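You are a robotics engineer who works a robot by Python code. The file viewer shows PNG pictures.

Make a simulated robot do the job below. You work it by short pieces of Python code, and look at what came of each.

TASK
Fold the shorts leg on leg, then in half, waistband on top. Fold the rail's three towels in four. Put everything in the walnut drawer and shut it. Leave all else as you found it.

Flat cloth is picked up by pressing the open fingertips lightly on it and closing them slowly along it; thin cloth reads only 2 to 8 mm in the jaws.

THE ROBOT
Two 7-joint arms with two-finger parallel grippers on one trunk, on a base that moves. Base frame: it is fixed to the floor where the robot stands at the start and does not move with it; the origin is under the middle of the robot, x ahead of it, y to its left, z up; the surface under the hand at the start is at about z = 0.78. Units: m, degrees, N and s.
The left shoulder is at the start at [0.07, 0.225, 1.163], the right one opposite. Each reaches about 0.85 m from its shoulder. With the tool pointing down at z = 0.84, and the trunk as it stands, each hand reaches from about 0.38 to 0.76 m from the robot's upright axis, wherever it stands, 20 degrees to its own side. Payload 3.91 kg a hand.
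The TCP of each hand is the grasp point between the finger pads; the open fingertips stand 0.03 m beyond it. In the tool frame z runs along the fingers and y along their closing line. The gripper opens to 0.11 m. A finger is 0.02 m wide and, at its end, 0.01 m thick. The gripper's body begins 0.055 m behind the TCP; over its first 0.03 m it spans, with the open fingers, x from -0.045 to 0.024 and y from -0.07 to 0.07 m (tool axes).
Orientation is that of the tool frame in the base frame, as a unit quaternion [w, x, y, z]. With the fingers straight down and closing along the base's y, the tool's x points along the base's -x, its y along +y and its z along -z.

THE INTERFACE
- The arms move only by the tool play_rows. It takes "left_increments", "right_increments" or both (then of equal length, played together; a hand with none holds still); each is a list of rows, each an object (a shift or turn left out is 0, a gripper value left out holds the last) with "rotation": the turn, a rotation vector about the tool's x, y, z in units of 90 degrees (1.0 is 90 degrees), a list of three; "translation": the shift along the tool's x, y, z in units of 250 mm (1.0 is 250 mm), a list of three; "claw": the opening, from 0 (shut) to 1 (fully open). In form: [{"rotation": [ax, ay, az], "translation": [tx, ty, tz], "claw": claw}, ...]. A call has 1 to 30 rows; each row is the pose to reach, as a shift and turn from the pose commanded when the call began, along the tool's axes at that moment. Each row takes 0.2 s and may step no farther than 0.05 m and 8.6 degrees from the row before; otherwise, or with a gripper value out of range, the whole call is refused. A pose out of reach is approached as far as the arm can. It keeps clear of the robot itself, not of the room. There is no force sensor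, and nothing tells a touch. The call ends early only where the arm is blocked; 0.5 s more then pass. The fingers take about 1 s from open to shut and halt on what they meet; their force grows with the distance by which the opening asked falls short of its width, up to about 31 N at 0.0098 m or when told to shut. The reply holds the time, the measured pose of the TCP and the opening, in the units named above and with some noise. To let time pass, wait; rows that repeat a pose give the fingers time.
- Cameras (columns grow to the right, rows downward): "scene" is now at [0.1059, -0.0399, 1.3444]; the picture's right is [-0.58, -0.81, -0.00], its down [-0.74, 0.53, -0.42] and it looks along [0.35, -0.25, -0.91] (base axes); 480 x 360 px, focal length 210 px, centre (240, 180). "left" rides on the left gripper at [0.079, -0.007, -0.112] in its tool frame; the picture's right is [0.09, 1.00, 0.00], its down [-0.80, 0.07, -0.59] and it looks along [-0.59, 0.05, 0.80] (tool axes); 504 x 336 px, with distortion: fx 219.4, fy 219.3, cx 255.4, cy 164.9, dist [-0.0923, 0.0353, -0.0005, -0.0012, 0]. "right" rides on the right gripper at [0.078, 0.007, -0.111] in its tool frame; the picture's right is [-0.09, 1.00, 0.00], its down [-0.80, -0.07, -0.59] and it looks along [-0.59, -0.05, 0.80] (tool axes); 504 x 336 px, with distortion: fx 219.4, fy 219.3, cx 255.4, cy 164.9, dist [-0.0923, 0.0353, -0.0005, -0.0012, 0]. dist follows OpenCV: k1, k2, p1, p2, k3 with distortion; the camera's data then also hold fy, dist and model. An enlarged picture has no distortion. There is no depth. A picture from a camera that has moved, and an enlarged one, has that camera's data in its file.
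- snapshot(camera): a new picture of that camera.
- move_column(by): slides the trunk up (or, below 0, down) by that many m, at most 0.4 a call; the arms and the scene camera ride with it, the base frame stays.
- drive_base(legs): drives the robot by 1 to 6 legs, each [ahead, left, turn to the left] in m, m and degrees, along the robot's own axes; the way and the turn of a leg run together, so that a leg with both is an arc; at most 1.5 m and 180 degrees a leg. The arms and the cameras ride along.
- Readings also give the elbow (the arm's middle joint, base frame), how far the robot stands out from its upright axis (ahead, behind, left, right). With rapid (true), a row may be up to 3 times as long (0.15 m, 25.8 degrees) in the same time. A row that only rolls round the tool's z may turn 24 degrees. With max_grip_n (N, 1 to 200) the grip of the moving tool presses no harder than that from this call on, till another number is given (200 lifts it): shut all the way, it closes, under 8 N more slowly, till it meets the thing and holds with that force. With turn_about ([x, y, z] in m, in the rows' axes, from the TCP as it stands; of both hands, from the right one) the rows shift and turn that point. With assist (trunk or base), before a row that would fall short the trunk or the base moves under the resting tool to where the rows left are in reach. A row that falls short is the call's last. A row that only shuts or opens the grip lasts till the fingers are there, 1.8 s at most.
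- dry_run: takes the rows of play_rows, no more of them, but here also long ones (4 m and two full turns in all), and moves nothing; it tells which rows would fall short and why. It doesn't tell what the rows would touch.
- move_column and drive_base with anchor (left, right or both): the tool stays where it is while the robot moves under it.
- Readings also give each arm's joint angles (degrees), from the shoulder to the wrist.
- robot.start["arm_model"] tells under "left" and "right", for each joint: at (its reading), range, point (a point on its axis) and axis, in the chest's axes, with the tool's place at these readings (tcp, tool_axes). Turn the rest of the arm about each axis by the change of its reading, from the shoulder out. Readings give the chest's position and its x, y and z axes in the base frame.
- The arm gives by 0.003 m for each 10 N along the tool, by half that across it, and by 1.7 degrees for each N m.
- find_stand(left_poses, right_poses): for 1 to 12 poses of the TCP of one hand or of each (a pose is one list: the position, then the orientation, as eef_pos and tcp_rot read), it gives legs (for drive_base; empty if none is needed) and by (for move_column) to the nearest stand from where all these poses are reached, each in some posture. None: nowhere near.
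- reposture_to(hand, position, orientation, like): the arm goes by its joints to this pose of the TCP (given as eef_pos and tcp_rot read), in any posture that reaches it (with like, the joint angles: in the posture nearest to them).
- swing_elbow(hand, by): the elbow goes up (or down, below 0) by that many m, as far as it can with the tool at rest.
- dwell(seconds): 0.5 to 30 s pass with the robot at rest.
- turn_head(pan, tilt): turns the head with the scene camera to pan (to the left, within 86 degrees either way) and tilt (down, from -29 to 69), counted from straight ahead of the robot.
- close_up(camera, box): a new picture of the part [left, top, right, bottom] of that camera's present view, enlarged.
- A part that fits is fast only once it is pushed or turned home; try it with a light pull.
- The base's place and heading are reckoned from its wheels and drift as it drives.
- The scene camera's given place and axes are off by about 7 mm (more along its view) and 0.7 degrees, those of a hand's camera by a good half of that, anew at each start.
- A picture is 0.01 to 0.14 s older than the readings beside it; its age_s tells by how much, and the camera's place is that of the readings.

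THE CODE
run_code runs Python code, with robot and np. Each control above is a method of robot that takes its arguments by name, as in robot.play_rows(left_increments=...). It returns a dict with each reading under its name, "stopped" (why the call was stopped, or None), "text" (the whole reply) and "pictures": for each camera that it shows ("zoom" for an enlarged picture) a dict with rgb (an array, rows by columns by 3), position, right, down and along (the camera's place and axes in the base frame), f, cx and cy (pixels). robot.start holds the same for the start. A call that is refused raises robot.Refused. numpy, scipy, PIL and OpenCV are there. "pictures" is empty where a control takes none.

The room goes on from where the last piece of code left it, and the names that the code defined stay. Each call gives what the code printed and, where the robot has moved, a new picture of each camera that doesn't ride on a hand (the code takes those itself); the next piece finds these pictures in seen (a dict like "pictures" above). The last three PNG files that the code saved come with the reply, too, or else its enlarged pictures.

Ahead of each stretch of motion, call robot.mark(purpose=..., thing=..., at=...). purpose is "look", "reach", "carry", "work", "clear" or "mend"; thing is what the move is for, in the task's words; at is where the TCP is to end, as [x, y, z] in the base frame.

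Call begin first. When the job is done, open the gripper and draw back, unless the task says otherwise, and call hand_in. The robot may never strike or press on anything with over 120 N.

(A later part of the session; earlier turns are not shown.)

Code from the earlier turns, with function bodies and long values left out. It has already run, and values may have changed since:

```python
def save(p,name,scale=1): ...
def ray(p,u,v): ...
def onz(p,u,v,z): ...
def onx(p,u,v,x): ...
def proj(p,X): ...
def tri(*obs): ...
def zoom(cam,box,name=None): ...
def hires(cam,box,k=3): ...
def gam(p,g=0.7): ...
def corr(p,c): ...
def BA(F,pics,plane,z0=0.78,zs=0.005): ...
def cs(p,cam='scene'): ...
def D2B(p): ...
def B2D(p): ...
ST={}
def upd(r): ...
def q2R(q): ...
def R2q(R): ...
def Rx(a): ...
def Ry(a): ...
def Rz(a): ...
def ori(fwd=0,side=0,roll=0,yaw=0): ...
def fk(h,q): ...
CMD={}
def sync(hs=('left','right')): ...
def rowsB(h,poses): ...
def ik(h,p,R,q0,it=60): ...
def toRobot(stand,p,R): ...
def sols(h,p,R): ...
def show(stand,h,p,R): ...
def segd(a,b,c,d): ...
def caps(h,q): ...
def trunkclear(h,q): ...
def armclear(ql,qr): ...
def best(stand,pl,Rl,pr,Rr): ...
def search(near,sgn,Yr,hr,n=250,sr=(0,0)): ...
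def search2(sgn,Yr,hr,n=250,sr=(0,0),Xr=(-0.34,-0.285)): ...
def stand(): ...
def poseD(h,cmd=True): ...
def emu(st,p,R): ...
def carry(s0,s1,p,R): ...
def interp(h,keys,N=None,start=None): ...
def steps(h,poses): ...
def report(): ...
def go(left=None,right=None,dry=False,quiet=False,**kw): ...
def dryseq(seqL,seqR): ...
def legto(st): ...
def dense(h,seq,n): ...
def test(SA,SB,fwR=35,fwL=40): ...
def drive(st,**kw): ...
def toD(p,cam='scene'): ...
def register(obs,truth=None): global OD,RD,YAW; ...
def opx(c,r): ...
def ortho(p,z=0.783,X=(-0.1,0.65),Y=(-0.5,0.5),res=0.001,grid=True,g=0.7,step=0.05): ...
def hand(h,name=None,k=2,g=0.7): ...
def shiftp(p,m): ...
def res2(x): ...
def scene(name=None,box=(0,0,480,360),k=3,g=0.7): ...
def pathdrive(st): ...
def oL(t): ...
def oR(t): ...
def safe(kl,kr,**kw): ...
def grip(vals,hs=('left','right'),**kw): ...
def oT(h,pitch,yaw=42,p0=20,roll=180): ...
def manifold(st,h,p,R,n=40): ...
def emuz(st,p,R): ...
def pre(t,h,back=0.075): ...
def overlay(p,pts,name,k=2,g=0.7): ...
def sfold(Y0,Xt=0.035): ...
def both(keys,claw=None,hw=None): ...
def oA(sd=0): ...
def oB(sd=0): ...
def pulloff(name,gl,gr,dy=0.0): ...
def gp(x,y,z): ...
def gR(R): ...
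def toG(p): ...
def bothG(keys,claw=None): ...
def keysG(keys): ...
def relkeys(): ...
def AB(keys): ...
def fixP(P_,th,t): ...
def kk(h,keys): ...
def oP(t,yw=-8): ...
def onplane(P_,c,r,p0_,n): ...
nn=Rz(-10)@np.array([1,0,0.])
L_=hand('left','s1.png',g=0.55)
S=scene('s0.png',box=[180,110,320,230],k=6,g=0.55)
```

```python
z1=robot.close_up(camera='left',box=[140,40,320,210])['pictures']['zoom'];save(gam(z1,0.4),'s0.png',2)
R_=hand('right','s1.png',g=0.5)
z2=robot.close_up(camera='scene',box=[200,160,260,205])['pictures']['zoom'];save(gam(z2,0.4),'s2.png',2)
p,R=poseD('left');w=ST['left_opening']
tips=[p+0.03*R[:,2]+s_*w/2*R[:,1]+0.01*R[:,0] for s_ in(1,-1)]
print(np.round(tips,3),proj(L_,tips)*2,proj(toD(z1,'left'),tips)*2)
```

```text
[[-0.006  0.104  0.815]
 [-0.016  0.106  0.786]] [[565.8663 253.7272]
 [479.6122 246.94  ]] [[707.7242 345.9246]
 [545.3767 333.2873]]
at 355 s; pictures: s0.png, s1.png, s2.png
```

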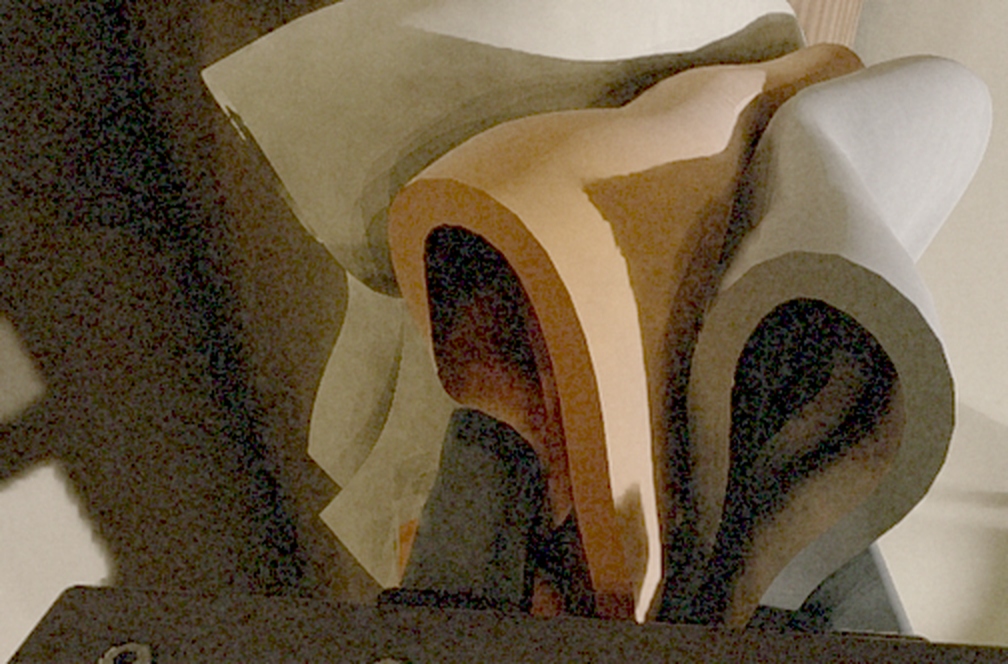

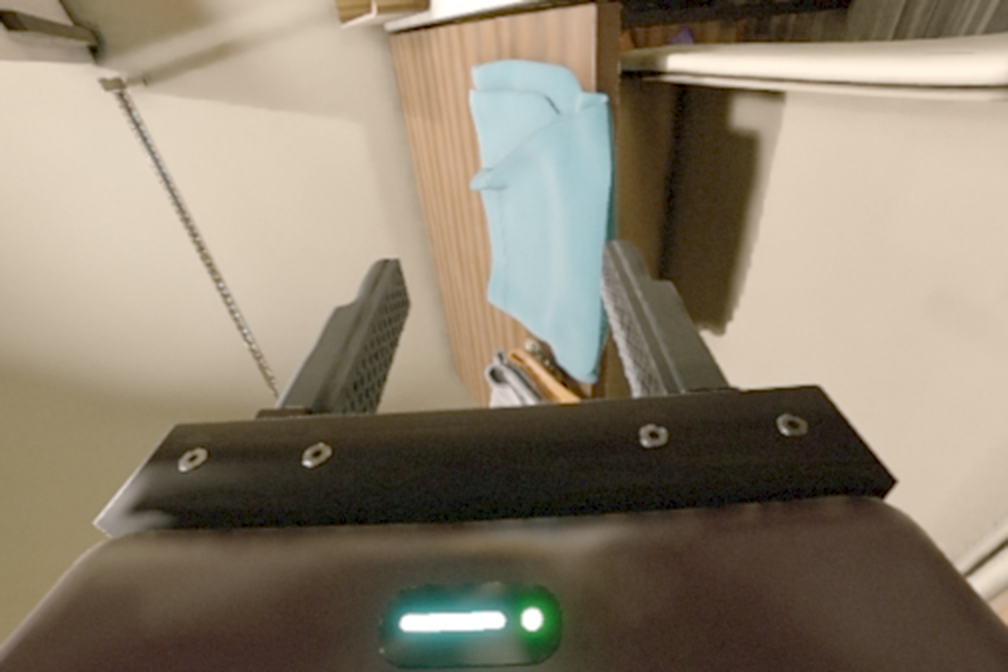

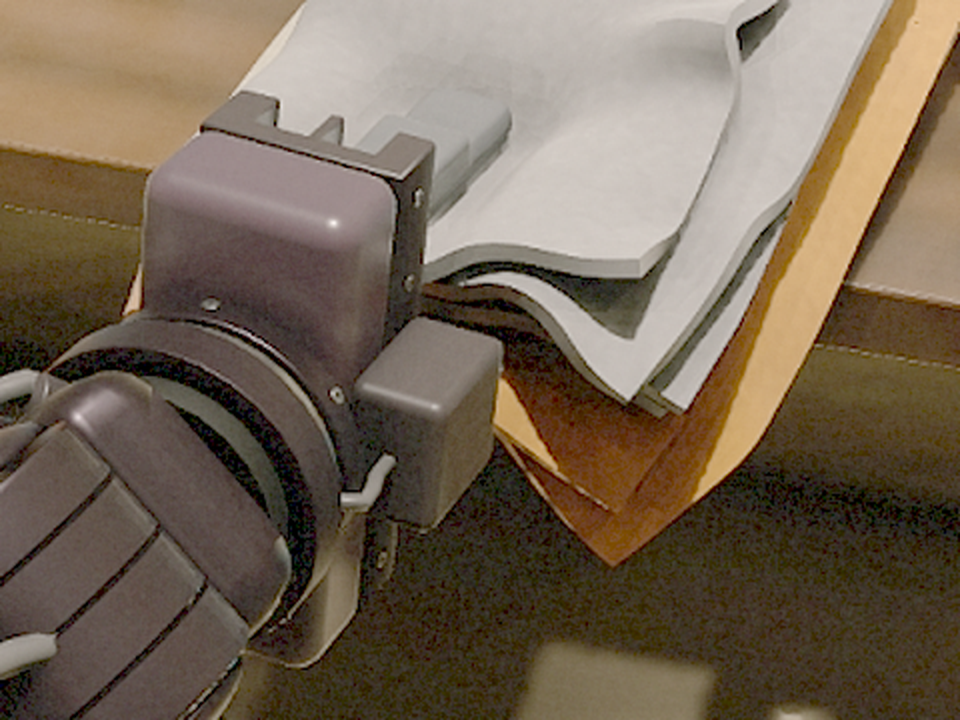

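```python
def tcp_from_upper(Pu,R,w):
    a=R[:,2];n=R[:,1] if R[2,1]>0 else -R[:,1]
    return np.array(Pu)-0.03*a-w/2*n
robot.mark(purpose='mend',thing='towel pile (regrip under the white towel)',at=[float(x) for x in D2B([-0.04,0.099,0.81])])
kl=[(3,tcp_from_upper([0.002,0.094,0.816],oP(70),0.07),oP(70),0.07/0.11),(6,tcp_from_upper([0.008,0.093,0.815],oP(70),0.11),oP(70),1.0)]
print([np.round(k_[1],3) for k_ in kl])
CMD['left'][2]=0.28
go(kl,None)
L_=hand('left','s1.png',g=0.45);S=scene('s0.png',box=[180,110,320,230],k=6,g=0.55)
```

```text
[array([-0.038,  0.1  ,  0.793]), array([-0.039,  0.1  ,  0.774])]
t 356.6 stand [-0.711 -0.089 -1.015] chest z 1.1985 stopped None
  left at [-0.039   0.1001  0.7782] off mm [-0.5  0.5  4.6] deg 0.7 open 0.11 q [17.9, 28.7, -41.5, 75.8, 14.1, -14.5, -50.7] elbow [-0.53  0.27  0.95]
  right at [-0.209  -0.2982  0.9701] off mm [-0.5  0.1  1.2] deg 0.0 open 0.0678 q [84.9, 72.1, -112.8, 135.0, -2.3, -61.6, 8.9] elbow [-0.54 -0.6   1.18]
at 357 s; pictures: scene, s1.png, s0.png
```

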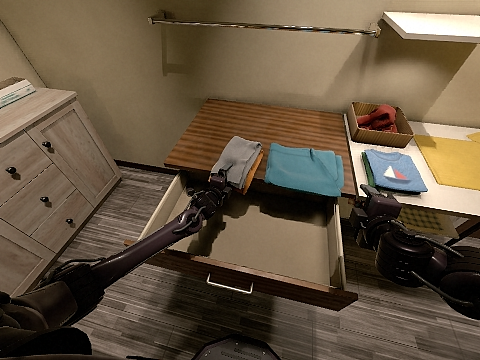

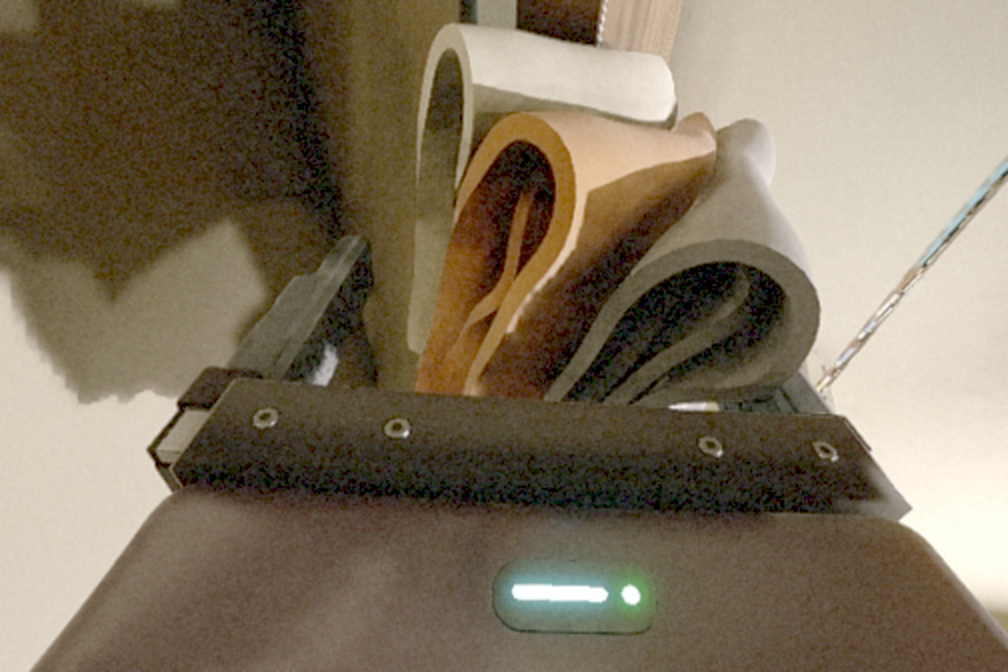

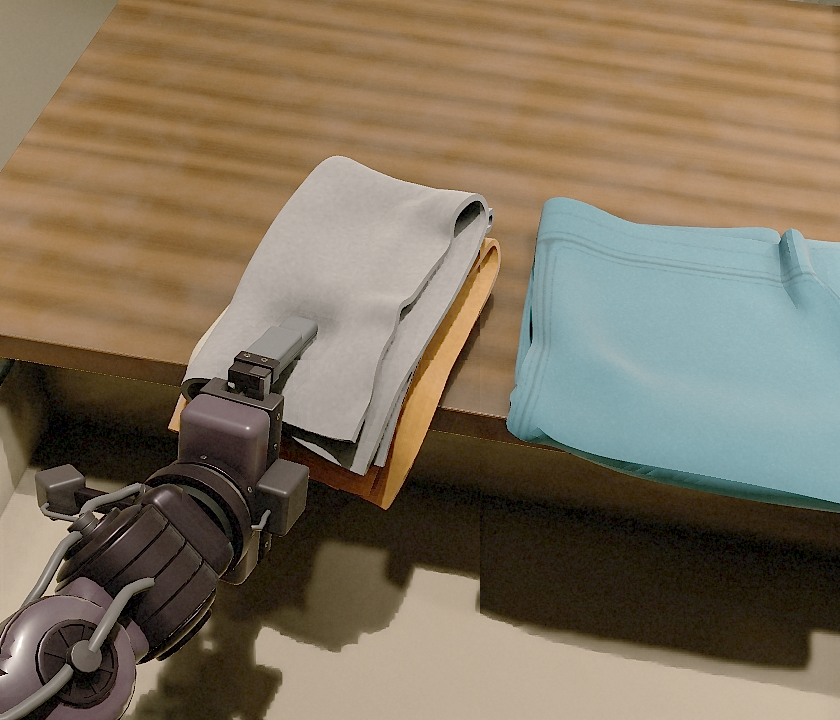

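```python
o,d=ray(L_,415/2,250/2)
for X_ in (-0.02,-0.03,-0.04,-0.05): print(np.round(o+d*(X_-o[0])/d[0],3))
def clearD(h,p,R,q0=None):
    st=(*stand(),ST['chest position'][2]);q,e=ik(h,*toRobot(st,p,R),q0 if q0 is not None else ST[h+'_joint angles'])
    W=lambda x:Rz(st[2])@x+[st[0],st[1],st[3]]
    edges={'front':(np.array([-0.335,-0.36,0.748]),np.array([-0.335,0.36,0.748])),'front2':(np.array([-0.352,-0.36,0.748]),np.array([-0.352,0.36,0.748])),'sideL':(np.array([-0.335,0.323,0.72]),np.array([0.05,0.323,0.72])),'sideR':(np.array([-0.335,-0.323,0.72]),np.array([0.05,-0.323,0.72]))}
    out={k_:min((round(float(segd(W(a),W(b),c,d_)-r_),3),i) for i,(a,b,r_) in enumerate(caps(h,q))) for k_,(c,d_) in edges.items()}
    return np.round(q),round(e,4),out
for t_ in (80,88):
    print(t_,clearD('left',tcp_from_upper([0.021,0.091,0.816],oP(t_),0.11),oP(t_)))
```

```text
[-0.02   0.103  0.728]
[-0.03   0.11   0.734]
[-0.04   0.118  0.741]
[-0.05   0.126  0.747]
80 (array([ 23.,  21., -43.,  59.,  20.,   1., -52.]), np.float64(0.0), {'front': (0.05, 1), 'front2': (0.056, 1), 'sideL': (0.12, 5), 'sideR': (0.388, 3)})
88 (array([ 25.,  15., -43.,  47.,  26.,  15., -51.]), np.float64(0.0002), {'front': (0.033, 1), 'front2': (0.042, 1), 'sideL': (0.112, 5), 'sideR': (0.386, 3)})
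at 357 s; pictures: none, as the robot has not moved
```

```python
def up(row,Pu,t_,w,yw=-8): return (row,tcp_from_upper(Pu,oP(t_,yw),w),oP(t_,yw),w/0.11)
kl=[up(5,[0.021,0.091,0.8155],89,0.11),up(8,[0.019,0.0913,0.8155],83,0.079),up(12,[0.002,0.0937,0.8155],80,0.077)]
if safe(kl,None):
    L_=hand('left','s1.png',g=0.45)
    p,R=poseD('left');print(proj(L_,[p+0.03*R[:,2]+s_*ST['left_opening']/2*R[:,1]+0.01*R[:,0] for s_ in(1,-1)])*2)
```

```text
{'left': (0.009, 3.8)} 12
every row is in reach
t 359.7 stand [-0.711 -0.089 -1.015] chest z 1.1984 stopped None
  left at [-0.0335  0.0984  0.7869] off mm [ 0.4 -0.4  4.1] deg 0.8 open 0.0777 q [17.6, 25.9, -42.6, 70.7, 22.2, -2.8, -52.5] elbow [-0.53  0.25  0.94]
  right at [-0.2087 -0.2984  0.97  ] off mm [-0.2 -0.   1.1] deg 0.0 open 0.0678 q [85.0, 72.1, -112.8, 135.0, -2.2, -61.6, 8.8] elbow [-0.54 -0.6   1.18]
[[626.0022 258.5947]
 [407.0818 241.8933]]
at 360 s; pictures: scene, s1.png
```

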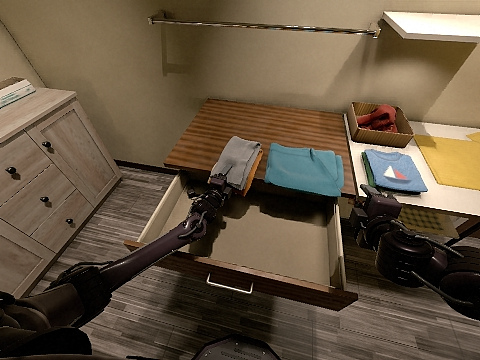

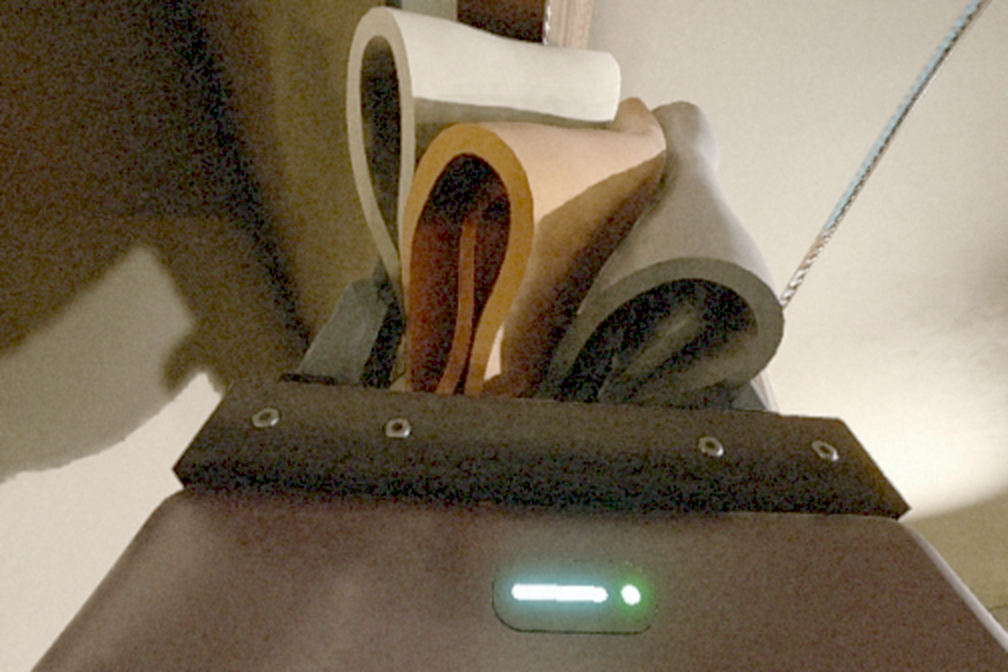

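```python
kl=[up(4,[-0.002,0.0942,0.8165],77,0.04)]
kl.append((5,kl[0][1],None,0.0))
go(kl,None)
L_=hand('left','s1.png',g=0.45);S=scene('s0.png',box=[180,110,320,230],k=6,g=0.55)
```

```text
t 366.5 stand [-0.711 -0.089 -1.015] chest z 1.1984 stopped None
  left at [-0.0346  0.0991  0.8063] off mm [0.8 0.2 2.5] deg 0.1 open 0.0345 q [17.4, 29.1, -41.5, 77.7, 18.3, -10.8, -52.1] elbow [-0.53  0.27  0.95]
  right at [-0.2085 -0.2982  0.9699] off mm [-0.   0.2  1. ] deg 0.0 open 0.0678 q [85.0, 72.1, -112.8, 135.0, -2.2, -61.6, 8.8] elbow [-0.54 -0.6   1.18]
at 367 s; pictures: scene, s1.png, s0.png
```

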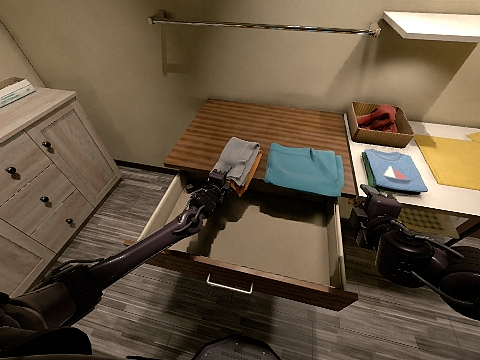

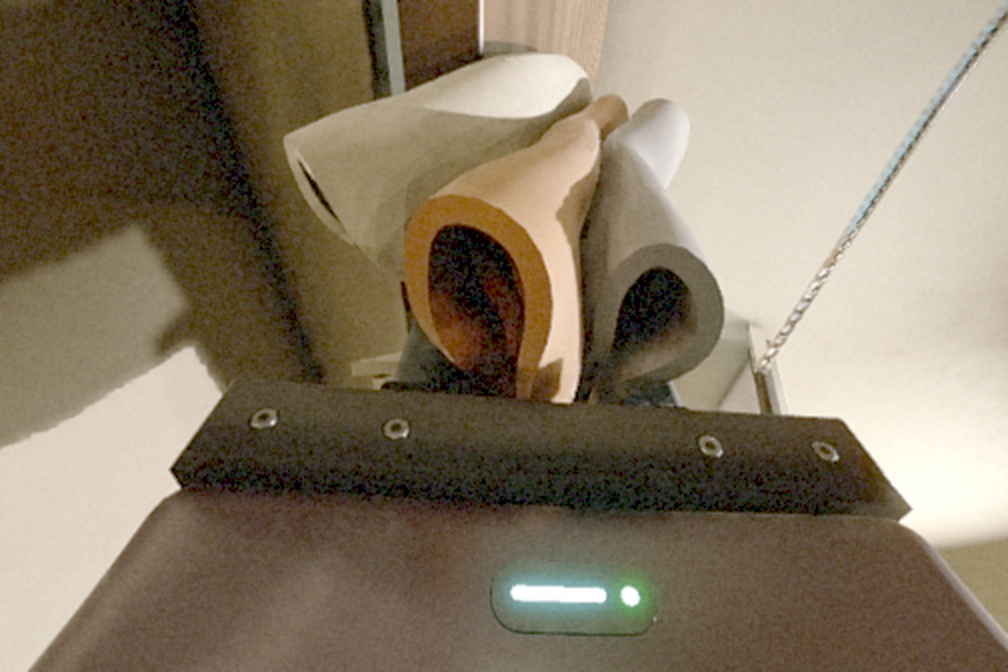

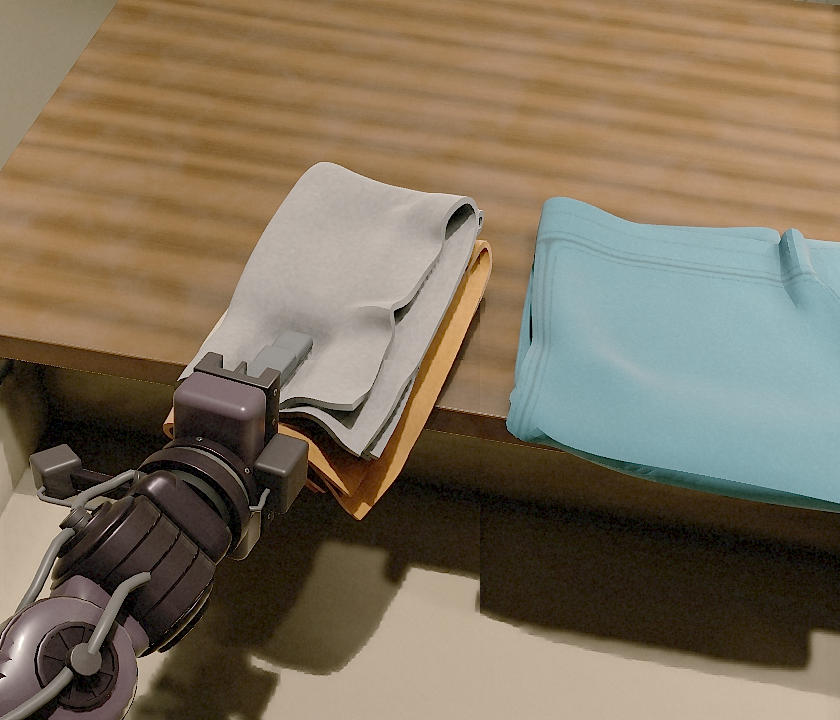

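```python
robot.mark(purpose='carry',thing='towel pile (into the drawer)',at=[float(x) for x in D2B([-0.18,0.19,0.67])])
kl=[(5,[-0.048,0.112,0.865],oP(66,-7),None),(11,[-0.068,0.14,0.94],oP(50,-4),None)]
if safe(kl,None):
    L_=hand('left','s1.png',g=0.5);S=scene('s0.png',box=[160,90,320,210],k=6,g=0.55);R_=hand('right','s2.png',g=0.5)
```

```text
{'left': (0.017, 2.7)} 11
every row is in reach
t 369.9 stand [-0.711 -0.089 -1.015] chest z 1.1994 stopped None
  left at [-0.0683  0.1407  0.941 ] off mm [-0.3  0.7  1. ] deg 0.8 open 0.034 q [22.5, 36.4, -16.7, 103.1, -41.4, -53.8, -21.9] elbow [-0.52  0.31  0.98]
  right at [-0.2083 -0.2977  0.9699] off mm [0.2 0.7 1. ] deg 0.0 open 0.0678 q [84.9, 72.1, -113.2, 135.0, -1.4, -61.6, 8.3] elbow [-0.54 -0.6   1.18]
at 371 s; pictures: scene, s1.png, s0.png, s2.png
```

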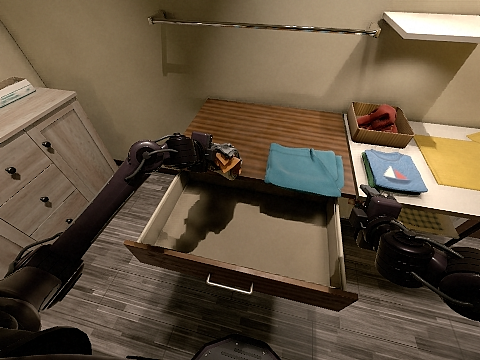

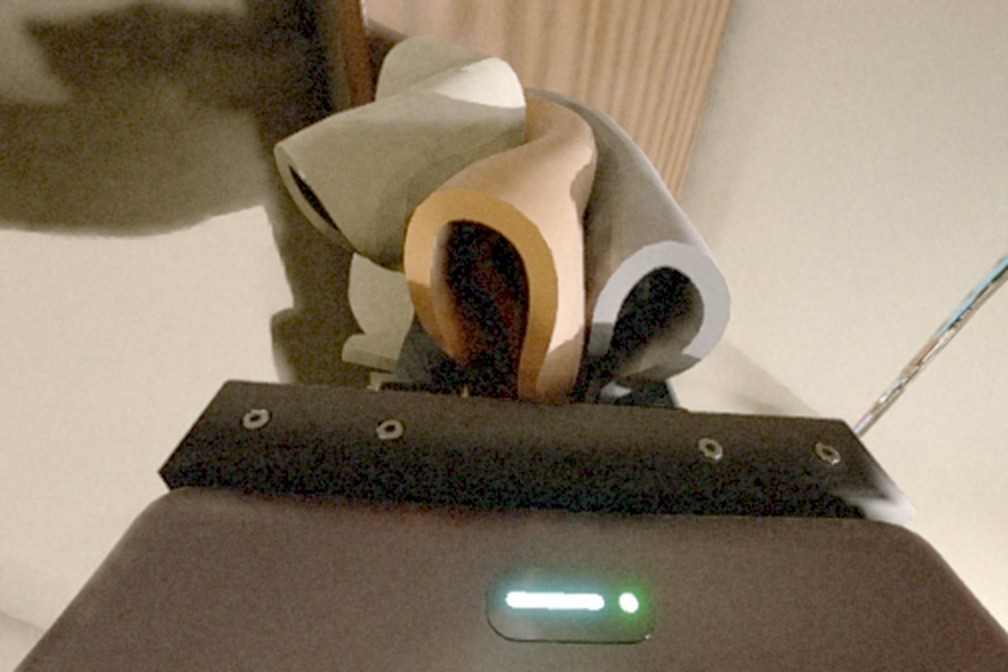

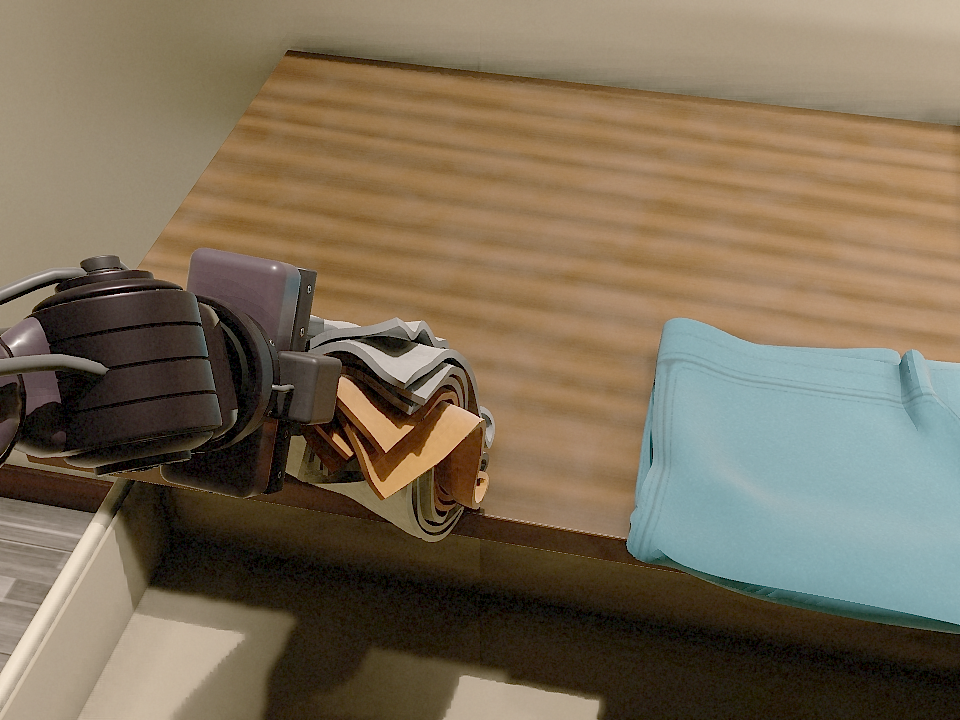

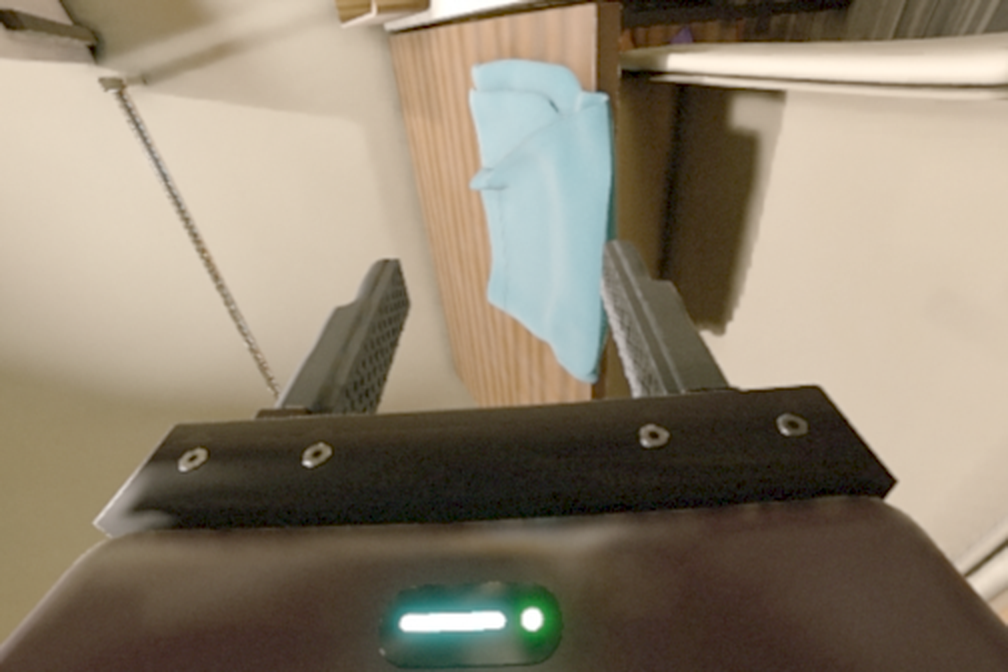

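```python
kl=[(5,[-0.105,0.168,0.955],oP(47,-2),None),(8,[-0.115,0.182,0.935],oP(47,0),None),(14,[-0.098,0.19,0.855],oP(50,0),None)]
if safe(kl,None):
    L_=hand('left','s1.png',g=0.5);S=scene('s0.png',box=[140,110,300,230],k=6,g=0.5)
```

```text
{'left': (0.017, 0.7)} 14
every row is in reach
t 376.2 stand [-0.711 -0.089 -1.015] chest z 1.1994 stopped None
  left at [-0.0984  0.1906  0.8566] off mm [-0.4  0.6  1.6] deg 0.4 open 0.0338 q [9.4, 43.3, -18.8, 102.2, -22.7, -45.5, -29.2] elbow [-0.57  0.34  0.98]
  right at [-0.2084 -0.2975  0.9699] off mm [0.1 0.9 1. ] deg 0.0 open 0.0678 q [84.9, 72.0, -113.2, 135.0, -1.5, -61.6, 8.3] elbow [-0.54 -0.6   1.18]
at 377 s; pictures: scene, s1.png, s0.png
```

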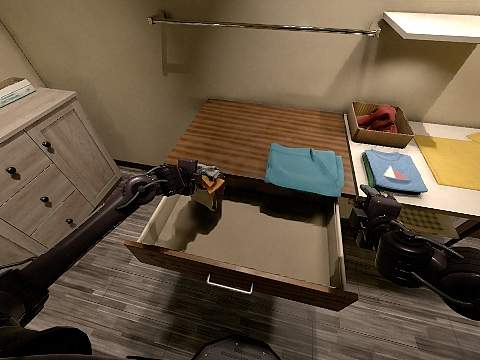

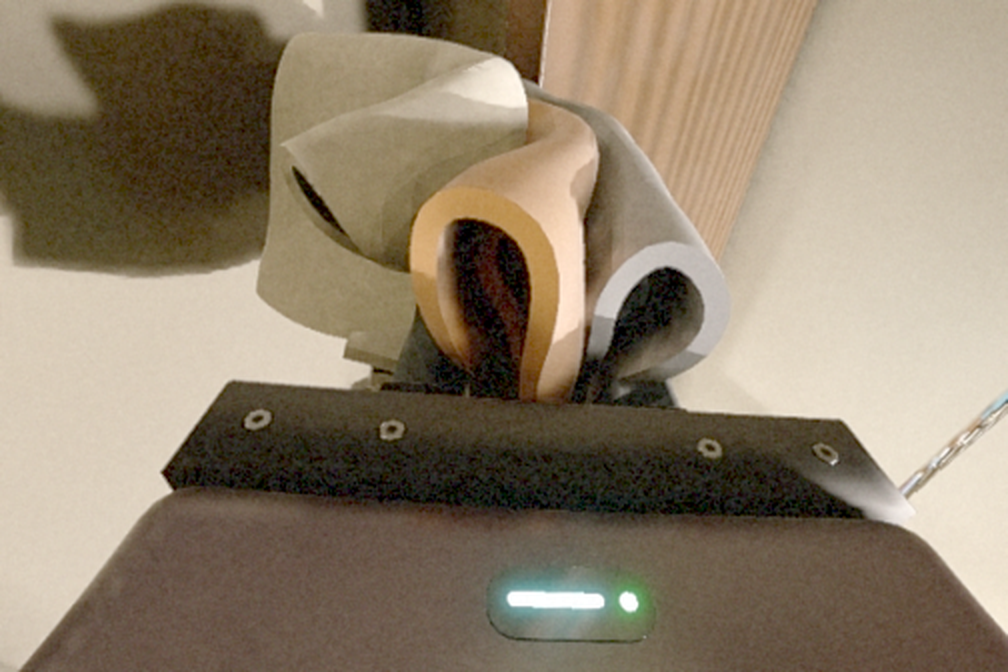

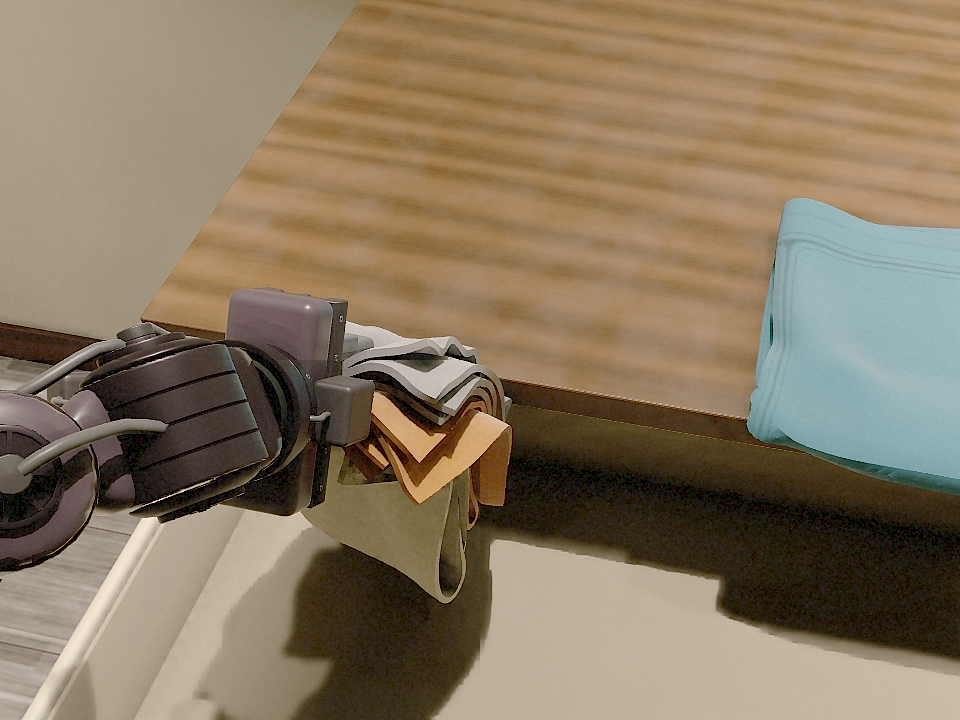

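```python
print(tri((S,445,602),(L_,258/2,292/2)),tri((S,305,515),(L_,290/2,38/2)))
print('orange tail',[np.round(onz(S,495,505,z),3) for z in(0.66,0.68,0.70)])
for p_,t_ in (([-0.19,0.185,0.672],38),([-0.21,0.185,0.668],32),([-0.17,0.185,0.672],42)):
    print(p_,t_,clearD('left',p_,oP(t_,0)))
```

```text
(array([-0.1188,  0.1322,  0.6833]), [0.0022, 0.0022]) (array([-0.0694,  0.2534,  0.6783]), [0.0001, 0.0001])
orange tail [array([-0.017,  0.129,  0.66 ]), array([-0.032,  0.124,  0.68 ]), array([-0.047,  0.118,  0.7  ])]
[-0.19, 0.185, 0.672] 38 (array([  2.,  39., -30.,  87.,  -9., -37., -36.]), np.float64(0.0), {'front': (0.023, 3), 'front2': (0.036, 3), 'sideL': (0.045, 5), 'sideR': (0.463, 3)})
[-0.21, 0.185, 0.668] 32 (array([  1.,  39., -28.,  89., -18., -41., -32.]), np.float64(0.0), {'front': (0.019, 3), 'front2': (0.033, 3), 'sideL': (0.045, 5), 'sideR': (0.463, 3)})
[-0.17, 0.185, 0.672] 42 (array([  4.,  38., -33.,  84.,  -5., -33., -39.]), np.float64(0.0), {'front': (0.027, 3), 'front2': (0.039, 2), 'sideL': (0.039, 5), 'sideR': (0.463, 3)})
at 377 s; pictures: none, as the robot has not moved
```

```python
kl=[(6,[-0.112,0.186,0.800],oP(76,4),None)]
print(clearD('left',kl[0][1],kl[0][2]))
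if safe(kl,None):
    L_=hand('left','s1.png',g=0.5);S=scene('s0.png',box=[140,110,300,230],k=6,g=0.5)
```

```text
(array([  5.,  38., -39.,  89.,  30., -17., -50.]), np.float64(0.0), {'front': (0.054, 2), 'front2': (0.054, 2), 'sideL': (0.098, 5), 'sideR': (0.467, 2)})
{'left': (0.012, 4.4)} 6
every row is in reach
t 380.4 stand [-0.711 -0.089 -1.015] chest z 1.1994 stopped None
  left at [-0.113   0.1864  0.8006] off mm [-1.   0.4  0.6] deg 0.8 open 0.0335 q [1.5, 38.4, -36.1, 92.0, 30.1, -17.5, -51.5] elbow [-0.6   0.31  0.96]
  right at [-0.2084 -0.2978  0.9698] off mm [0.1 0.6 0.9] deg 0.0 open 0.0678 q [84.9, 72.0, -113.1, 134.9, -1.6, -61.6, 8.4] elbow [-0.54 -0.6   1.18]
at 381 s; pictures: scene, s1.png, s0.png
```

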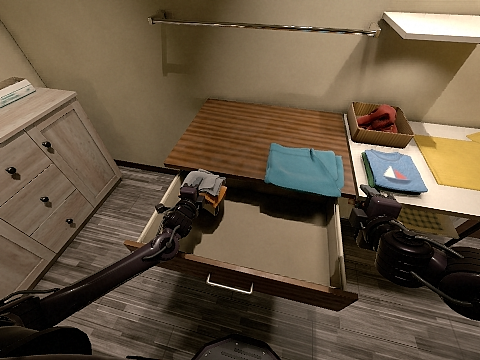

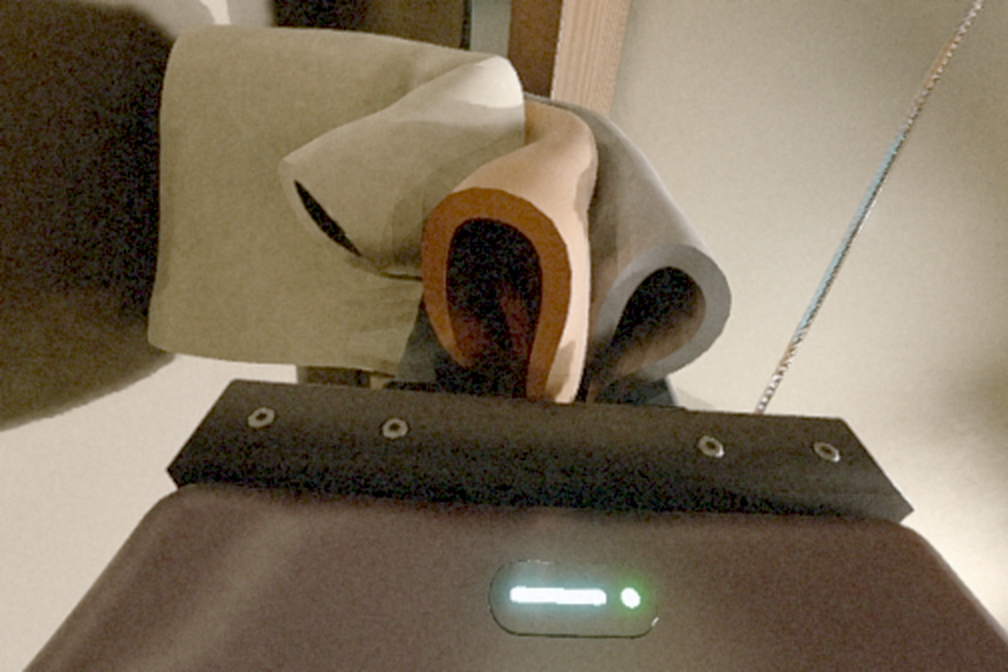

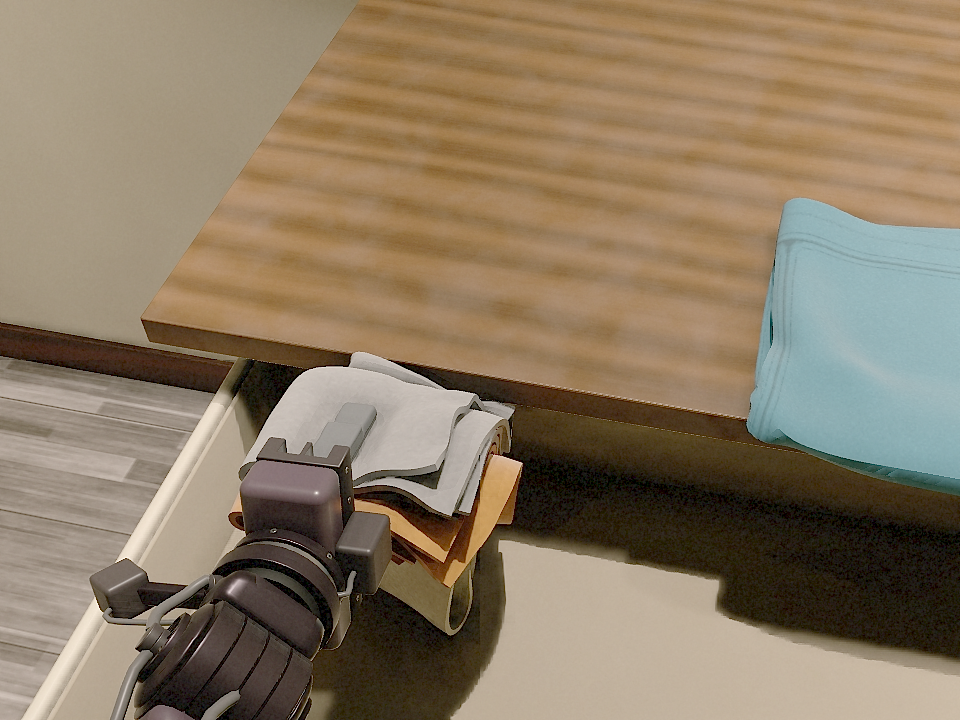

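```python
print(tri((S,452,634),(L_,149/2,343/2)))
o,d=ray(L_,183/2,30/2)
for z in (0.63,0.64,0.65,0.66): print(np.round(o+d*(z-o[2])/d[2],3))
for z in (0.65,0.68,0.70,0.72): print('grey tail?',np.round(onz(S,355,357,z),3),np.round(onz(S,512,410,z),3),'orange',np.round(onz(S,505,523,z),3))
z2=robot.close_up(camera='scene',box=[180,160,245,220])['pictures']['zoom'];save(gam(z2,0.4),'s2.png',2)
```

```text
(array([-0.1147,  0.1345,  0.6316]), [0.0008, 0.0008])
[-0.055  0.255  0.63 ]
[-0.065  0.256  0.64 ]
[-0.074  0.256  0.65 ]
[-0.083  0.256  0.66 ]
grey tail? [0.114 0.288 0.65 ] [0.085 0.145 0.65 ] orange [-0.025  0.12   0.65 ]
grey tail? [0.087 0.273 0.68 ] [0.059 0.136 0.68 ] orange [-0.046  0.112  0.68 ]
grey tail? [0.069 0.263 0.7  ] [0.042 0.13  0.7  ] orange [-0.061  0.107  0.7  ]
grey tail? [0.05  0.254 0.72 ] [0.025 0.124 0.72 ] orange [-0.075  0.102  0.72 ]
at 383 s; pictures: s2.png
```

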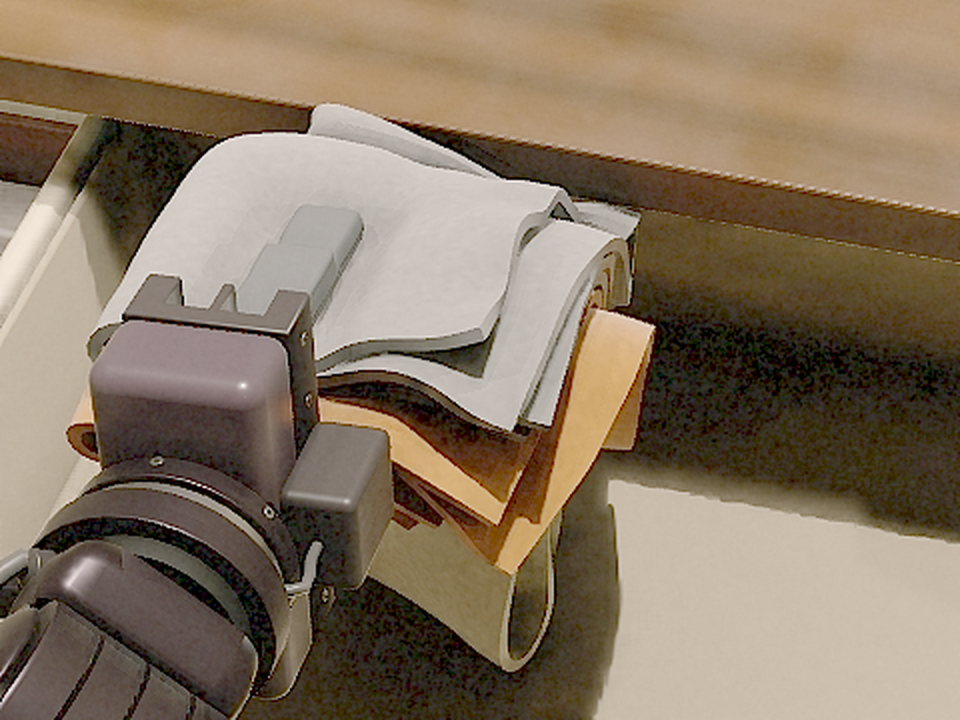

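```python
kl=[(3,[-0.135,0.186,0.784],oP(73,4),None),(8,[-0.19,0.186,0.755],oP(61,4),None)]
print(clearD('left',kl[-1][1],kl[-1][2]))
if safe(kl,None):
    L_=hand('left','s1.png',g=0.5);S=scene('s0.png',box=[140,130,300,250],k=6,g=0.45)
```

```text
(array([ -7.,  44., -35., 100.,  24., -28., -47.]), np.float64(0.0002), {'front': (0.03, 4), 'front2': (0.04, 3), 'sideL': (0.082, 5), 'sideR': (0.465, 3)})
{'left': (0.015, 2.4)} 8
every row is in reach
t 387.6 stand [-0.711 -0.089 -1.015] chest z 1.1994 stopped None
  left at [-0.1905  0.1852  0.7565] off mm [-0.5 -0.8  1.5] deg 1.0 open 0.0335 q [-9.0, 44.5, -34.9, 101.7, 26.5, -27.1, -48.1] elbow [-0.65  0.34  0.98]
  right at [-0.2085 -0.2976  0.9698] off mm [0.  0.8 0.9] deg 0.0 open 0.0678 q [84.9, 72.0, -113.1, 134.8, -1.6, -61.5, 8.4] elbow [-0.54 -0.6   1.18]
at 388 s; pictures: scene, s1.png, s0.png
```

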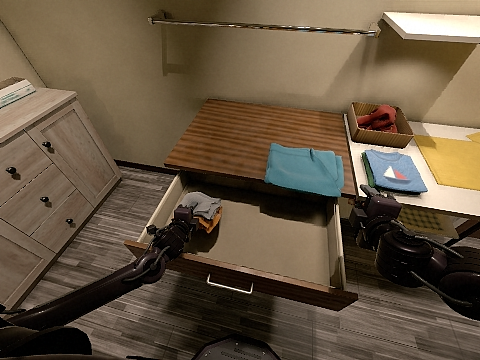

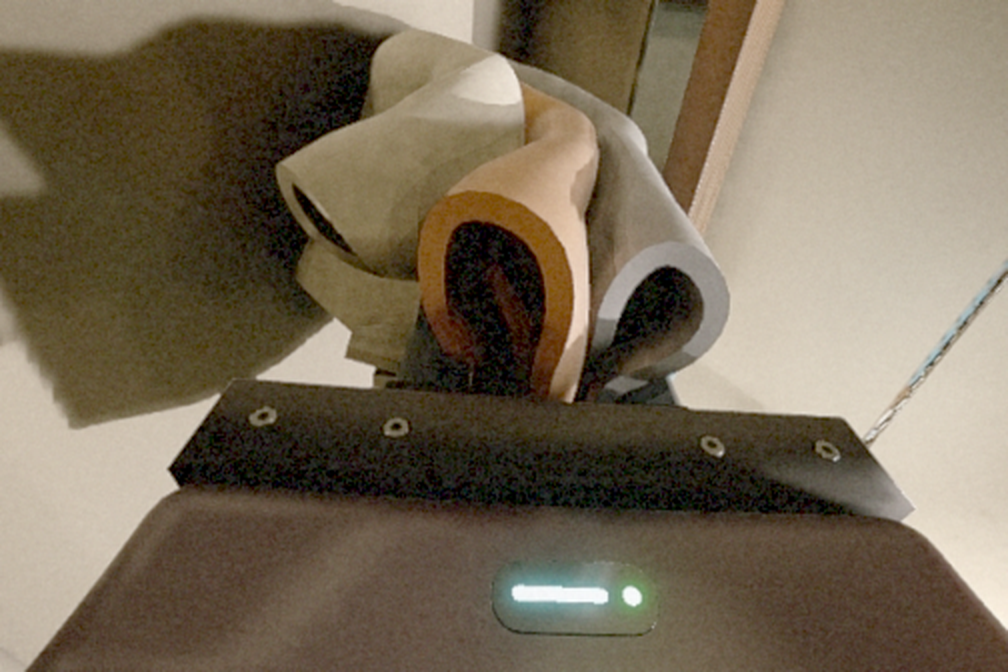

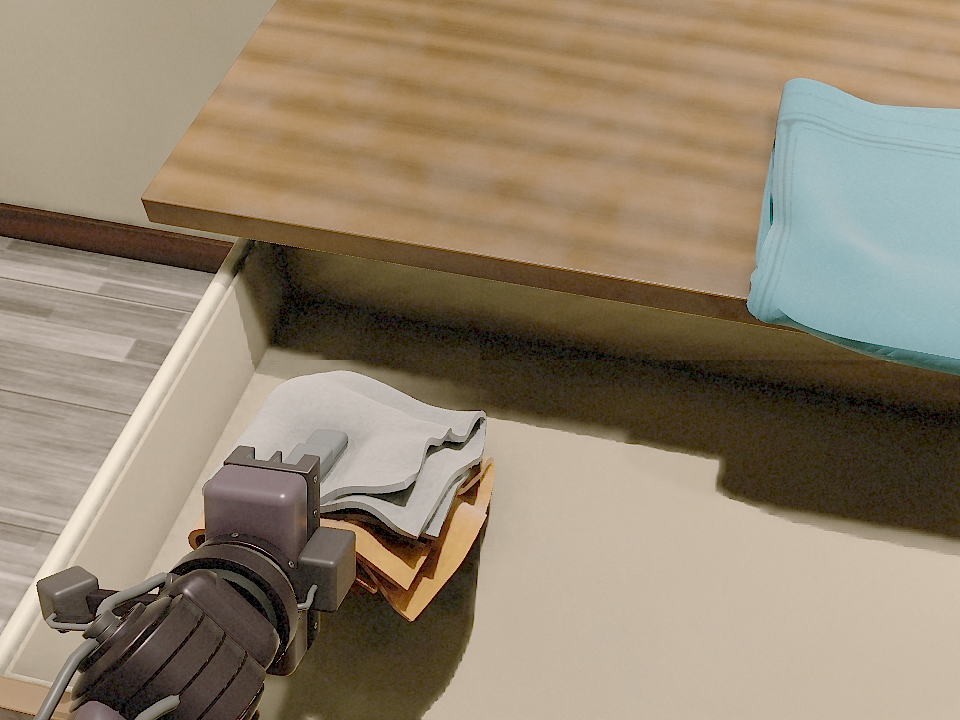

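```python
for c,r in((298,280),(372,75),(405,32)):
    print([np.round(onz(L_,c/2,r/2,z),3) for z in(0.623,0.64,0.66)])
z1=robot.close_up(camera='left',box=[120,0,340,190])['pictures']['zoom'];save(gam(z1,0.35),'s1.png',2)
z2=robot.close_up(camera='scene',box=[175,185,240,240])['pictures']['zoom'];save(gam(z2,0.4),'s2.png',2)
R_=hand('right','s0.png',g=0.5)
```

```text
[array([-0.171,  0.148,  0.623]), array([-0.184,  0.159,  0.64 ]), array([-0.198,  0.171,  0.66 ])]
[array([-0.113,  0.239,  0.623]), array([-0.131,  0.241,  0.64 ]), array([-0.152,  0.243,  0.66 ])]
[array([-0.088,  0.26 ,  0.623]), array([-0.108,  0.26 ,  0.64 ]), array([-0.132,  0.259,  0.66 ])]
at 391 s; pictures: s1.png, s2.png, s0.png
```

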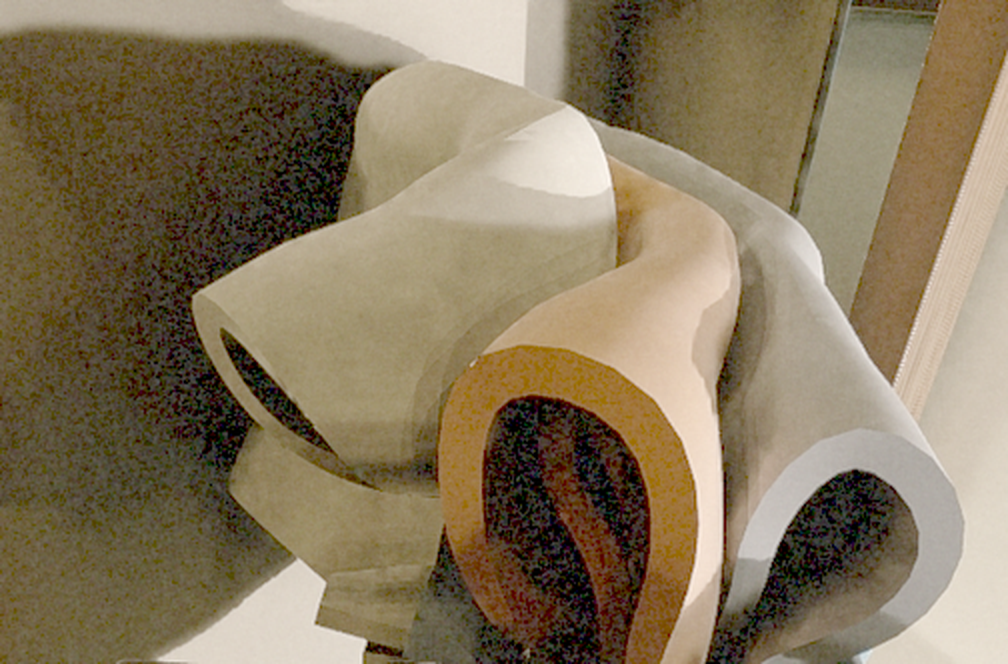

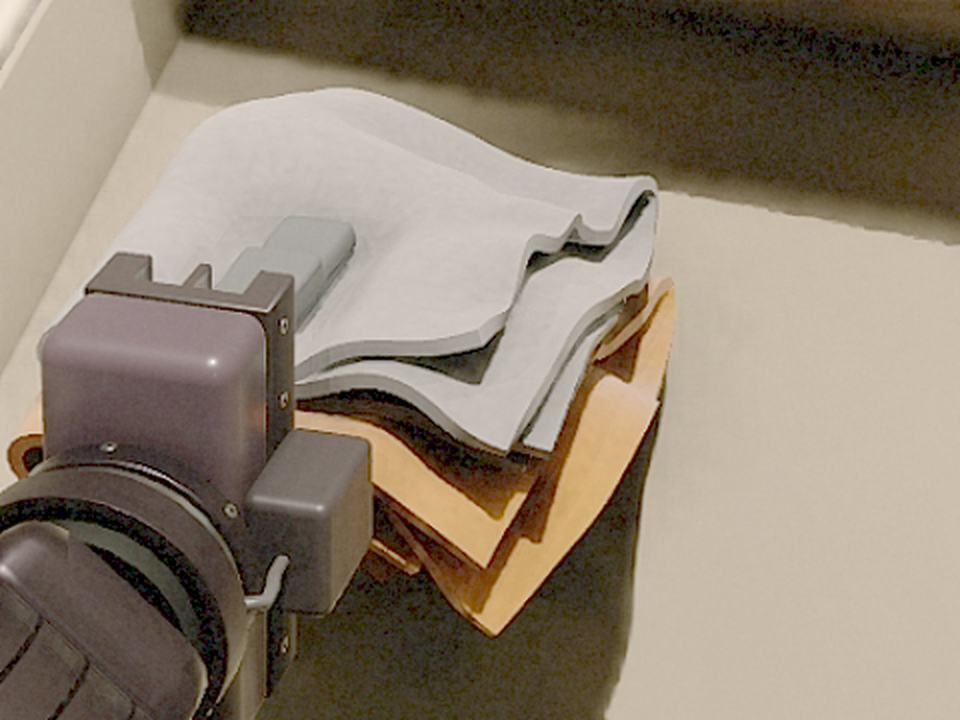

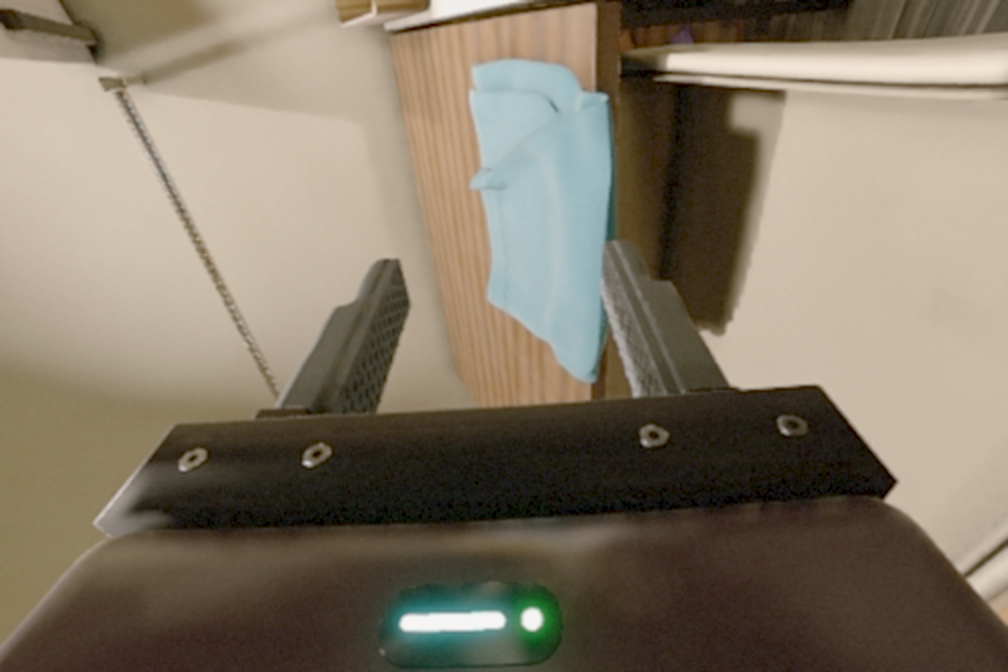

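```python
def oQ(t,yw): return Rz(yw)@oR(t)
kr=[(11,[-0.20,-0.14,0.80],oQ(62,62),0.3)]
print(clearD('right',kr[-1][1],kr[-1][2]))
robot.mark(purpose='look',thing='towel pile (its tail in the drawer)',at=[float(x) for x in D2B(kr[-1][1])])
if safe(None,kr):
    R_=hand('right','s0.png',g=0.5)
    uv=proj(R_,[[-0.14,0.14,0.69]])[0];print(uv)
    z1=robot.close_up(camera='right',box=[max(0,uv[0]-75),max(0,uv[1]-60),max(0,uv[0]-75)+150,max(0,uv[1]-60)+120])['pictures']['zoom'];Z1=toD(z1,'right')
    save(np.ascontiguousarray(np.rot90(gam(z1,0.45),-1)),'s1.png',2)
```

```text
(array([  77.,   41., -129.,   93.,   17.,    6.,  -17.]), np.float64(0.0001), {'front': (0.079, 4), 'front2': (0.094, 4), 'sideL': (0.438, 6), 'sideR': (0.098, 4)})
{'right': (0.027, 5.7)} 11
every row is in reach
t 394.2 stand [-0.711 -0.089 -1.015] chest z 1.1988 stopped None
  left at [-0.1903  0.1855  0.7563] off mm [-0.3 -0.5  1.3] deg 1.0 open 0.0335 q [-9.0, 44.6, -34.9, 101.8, 26.5, -27.2, -48.1] elbow [-0.65  0.34  0.98]
  right at [-0.1989 -0.1399  0.8011] off mm [1.1 0.1 1.1] deg 0.2 open 0.0328 q [74.6, 44.2, -124.9, 95.8, 14.2, 4.8, -20.2] elbow [-0.43 -0.51  1.13]
[240.776  107.3398]
at 395 s; pictures: scene, s0.png, s1.png
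```

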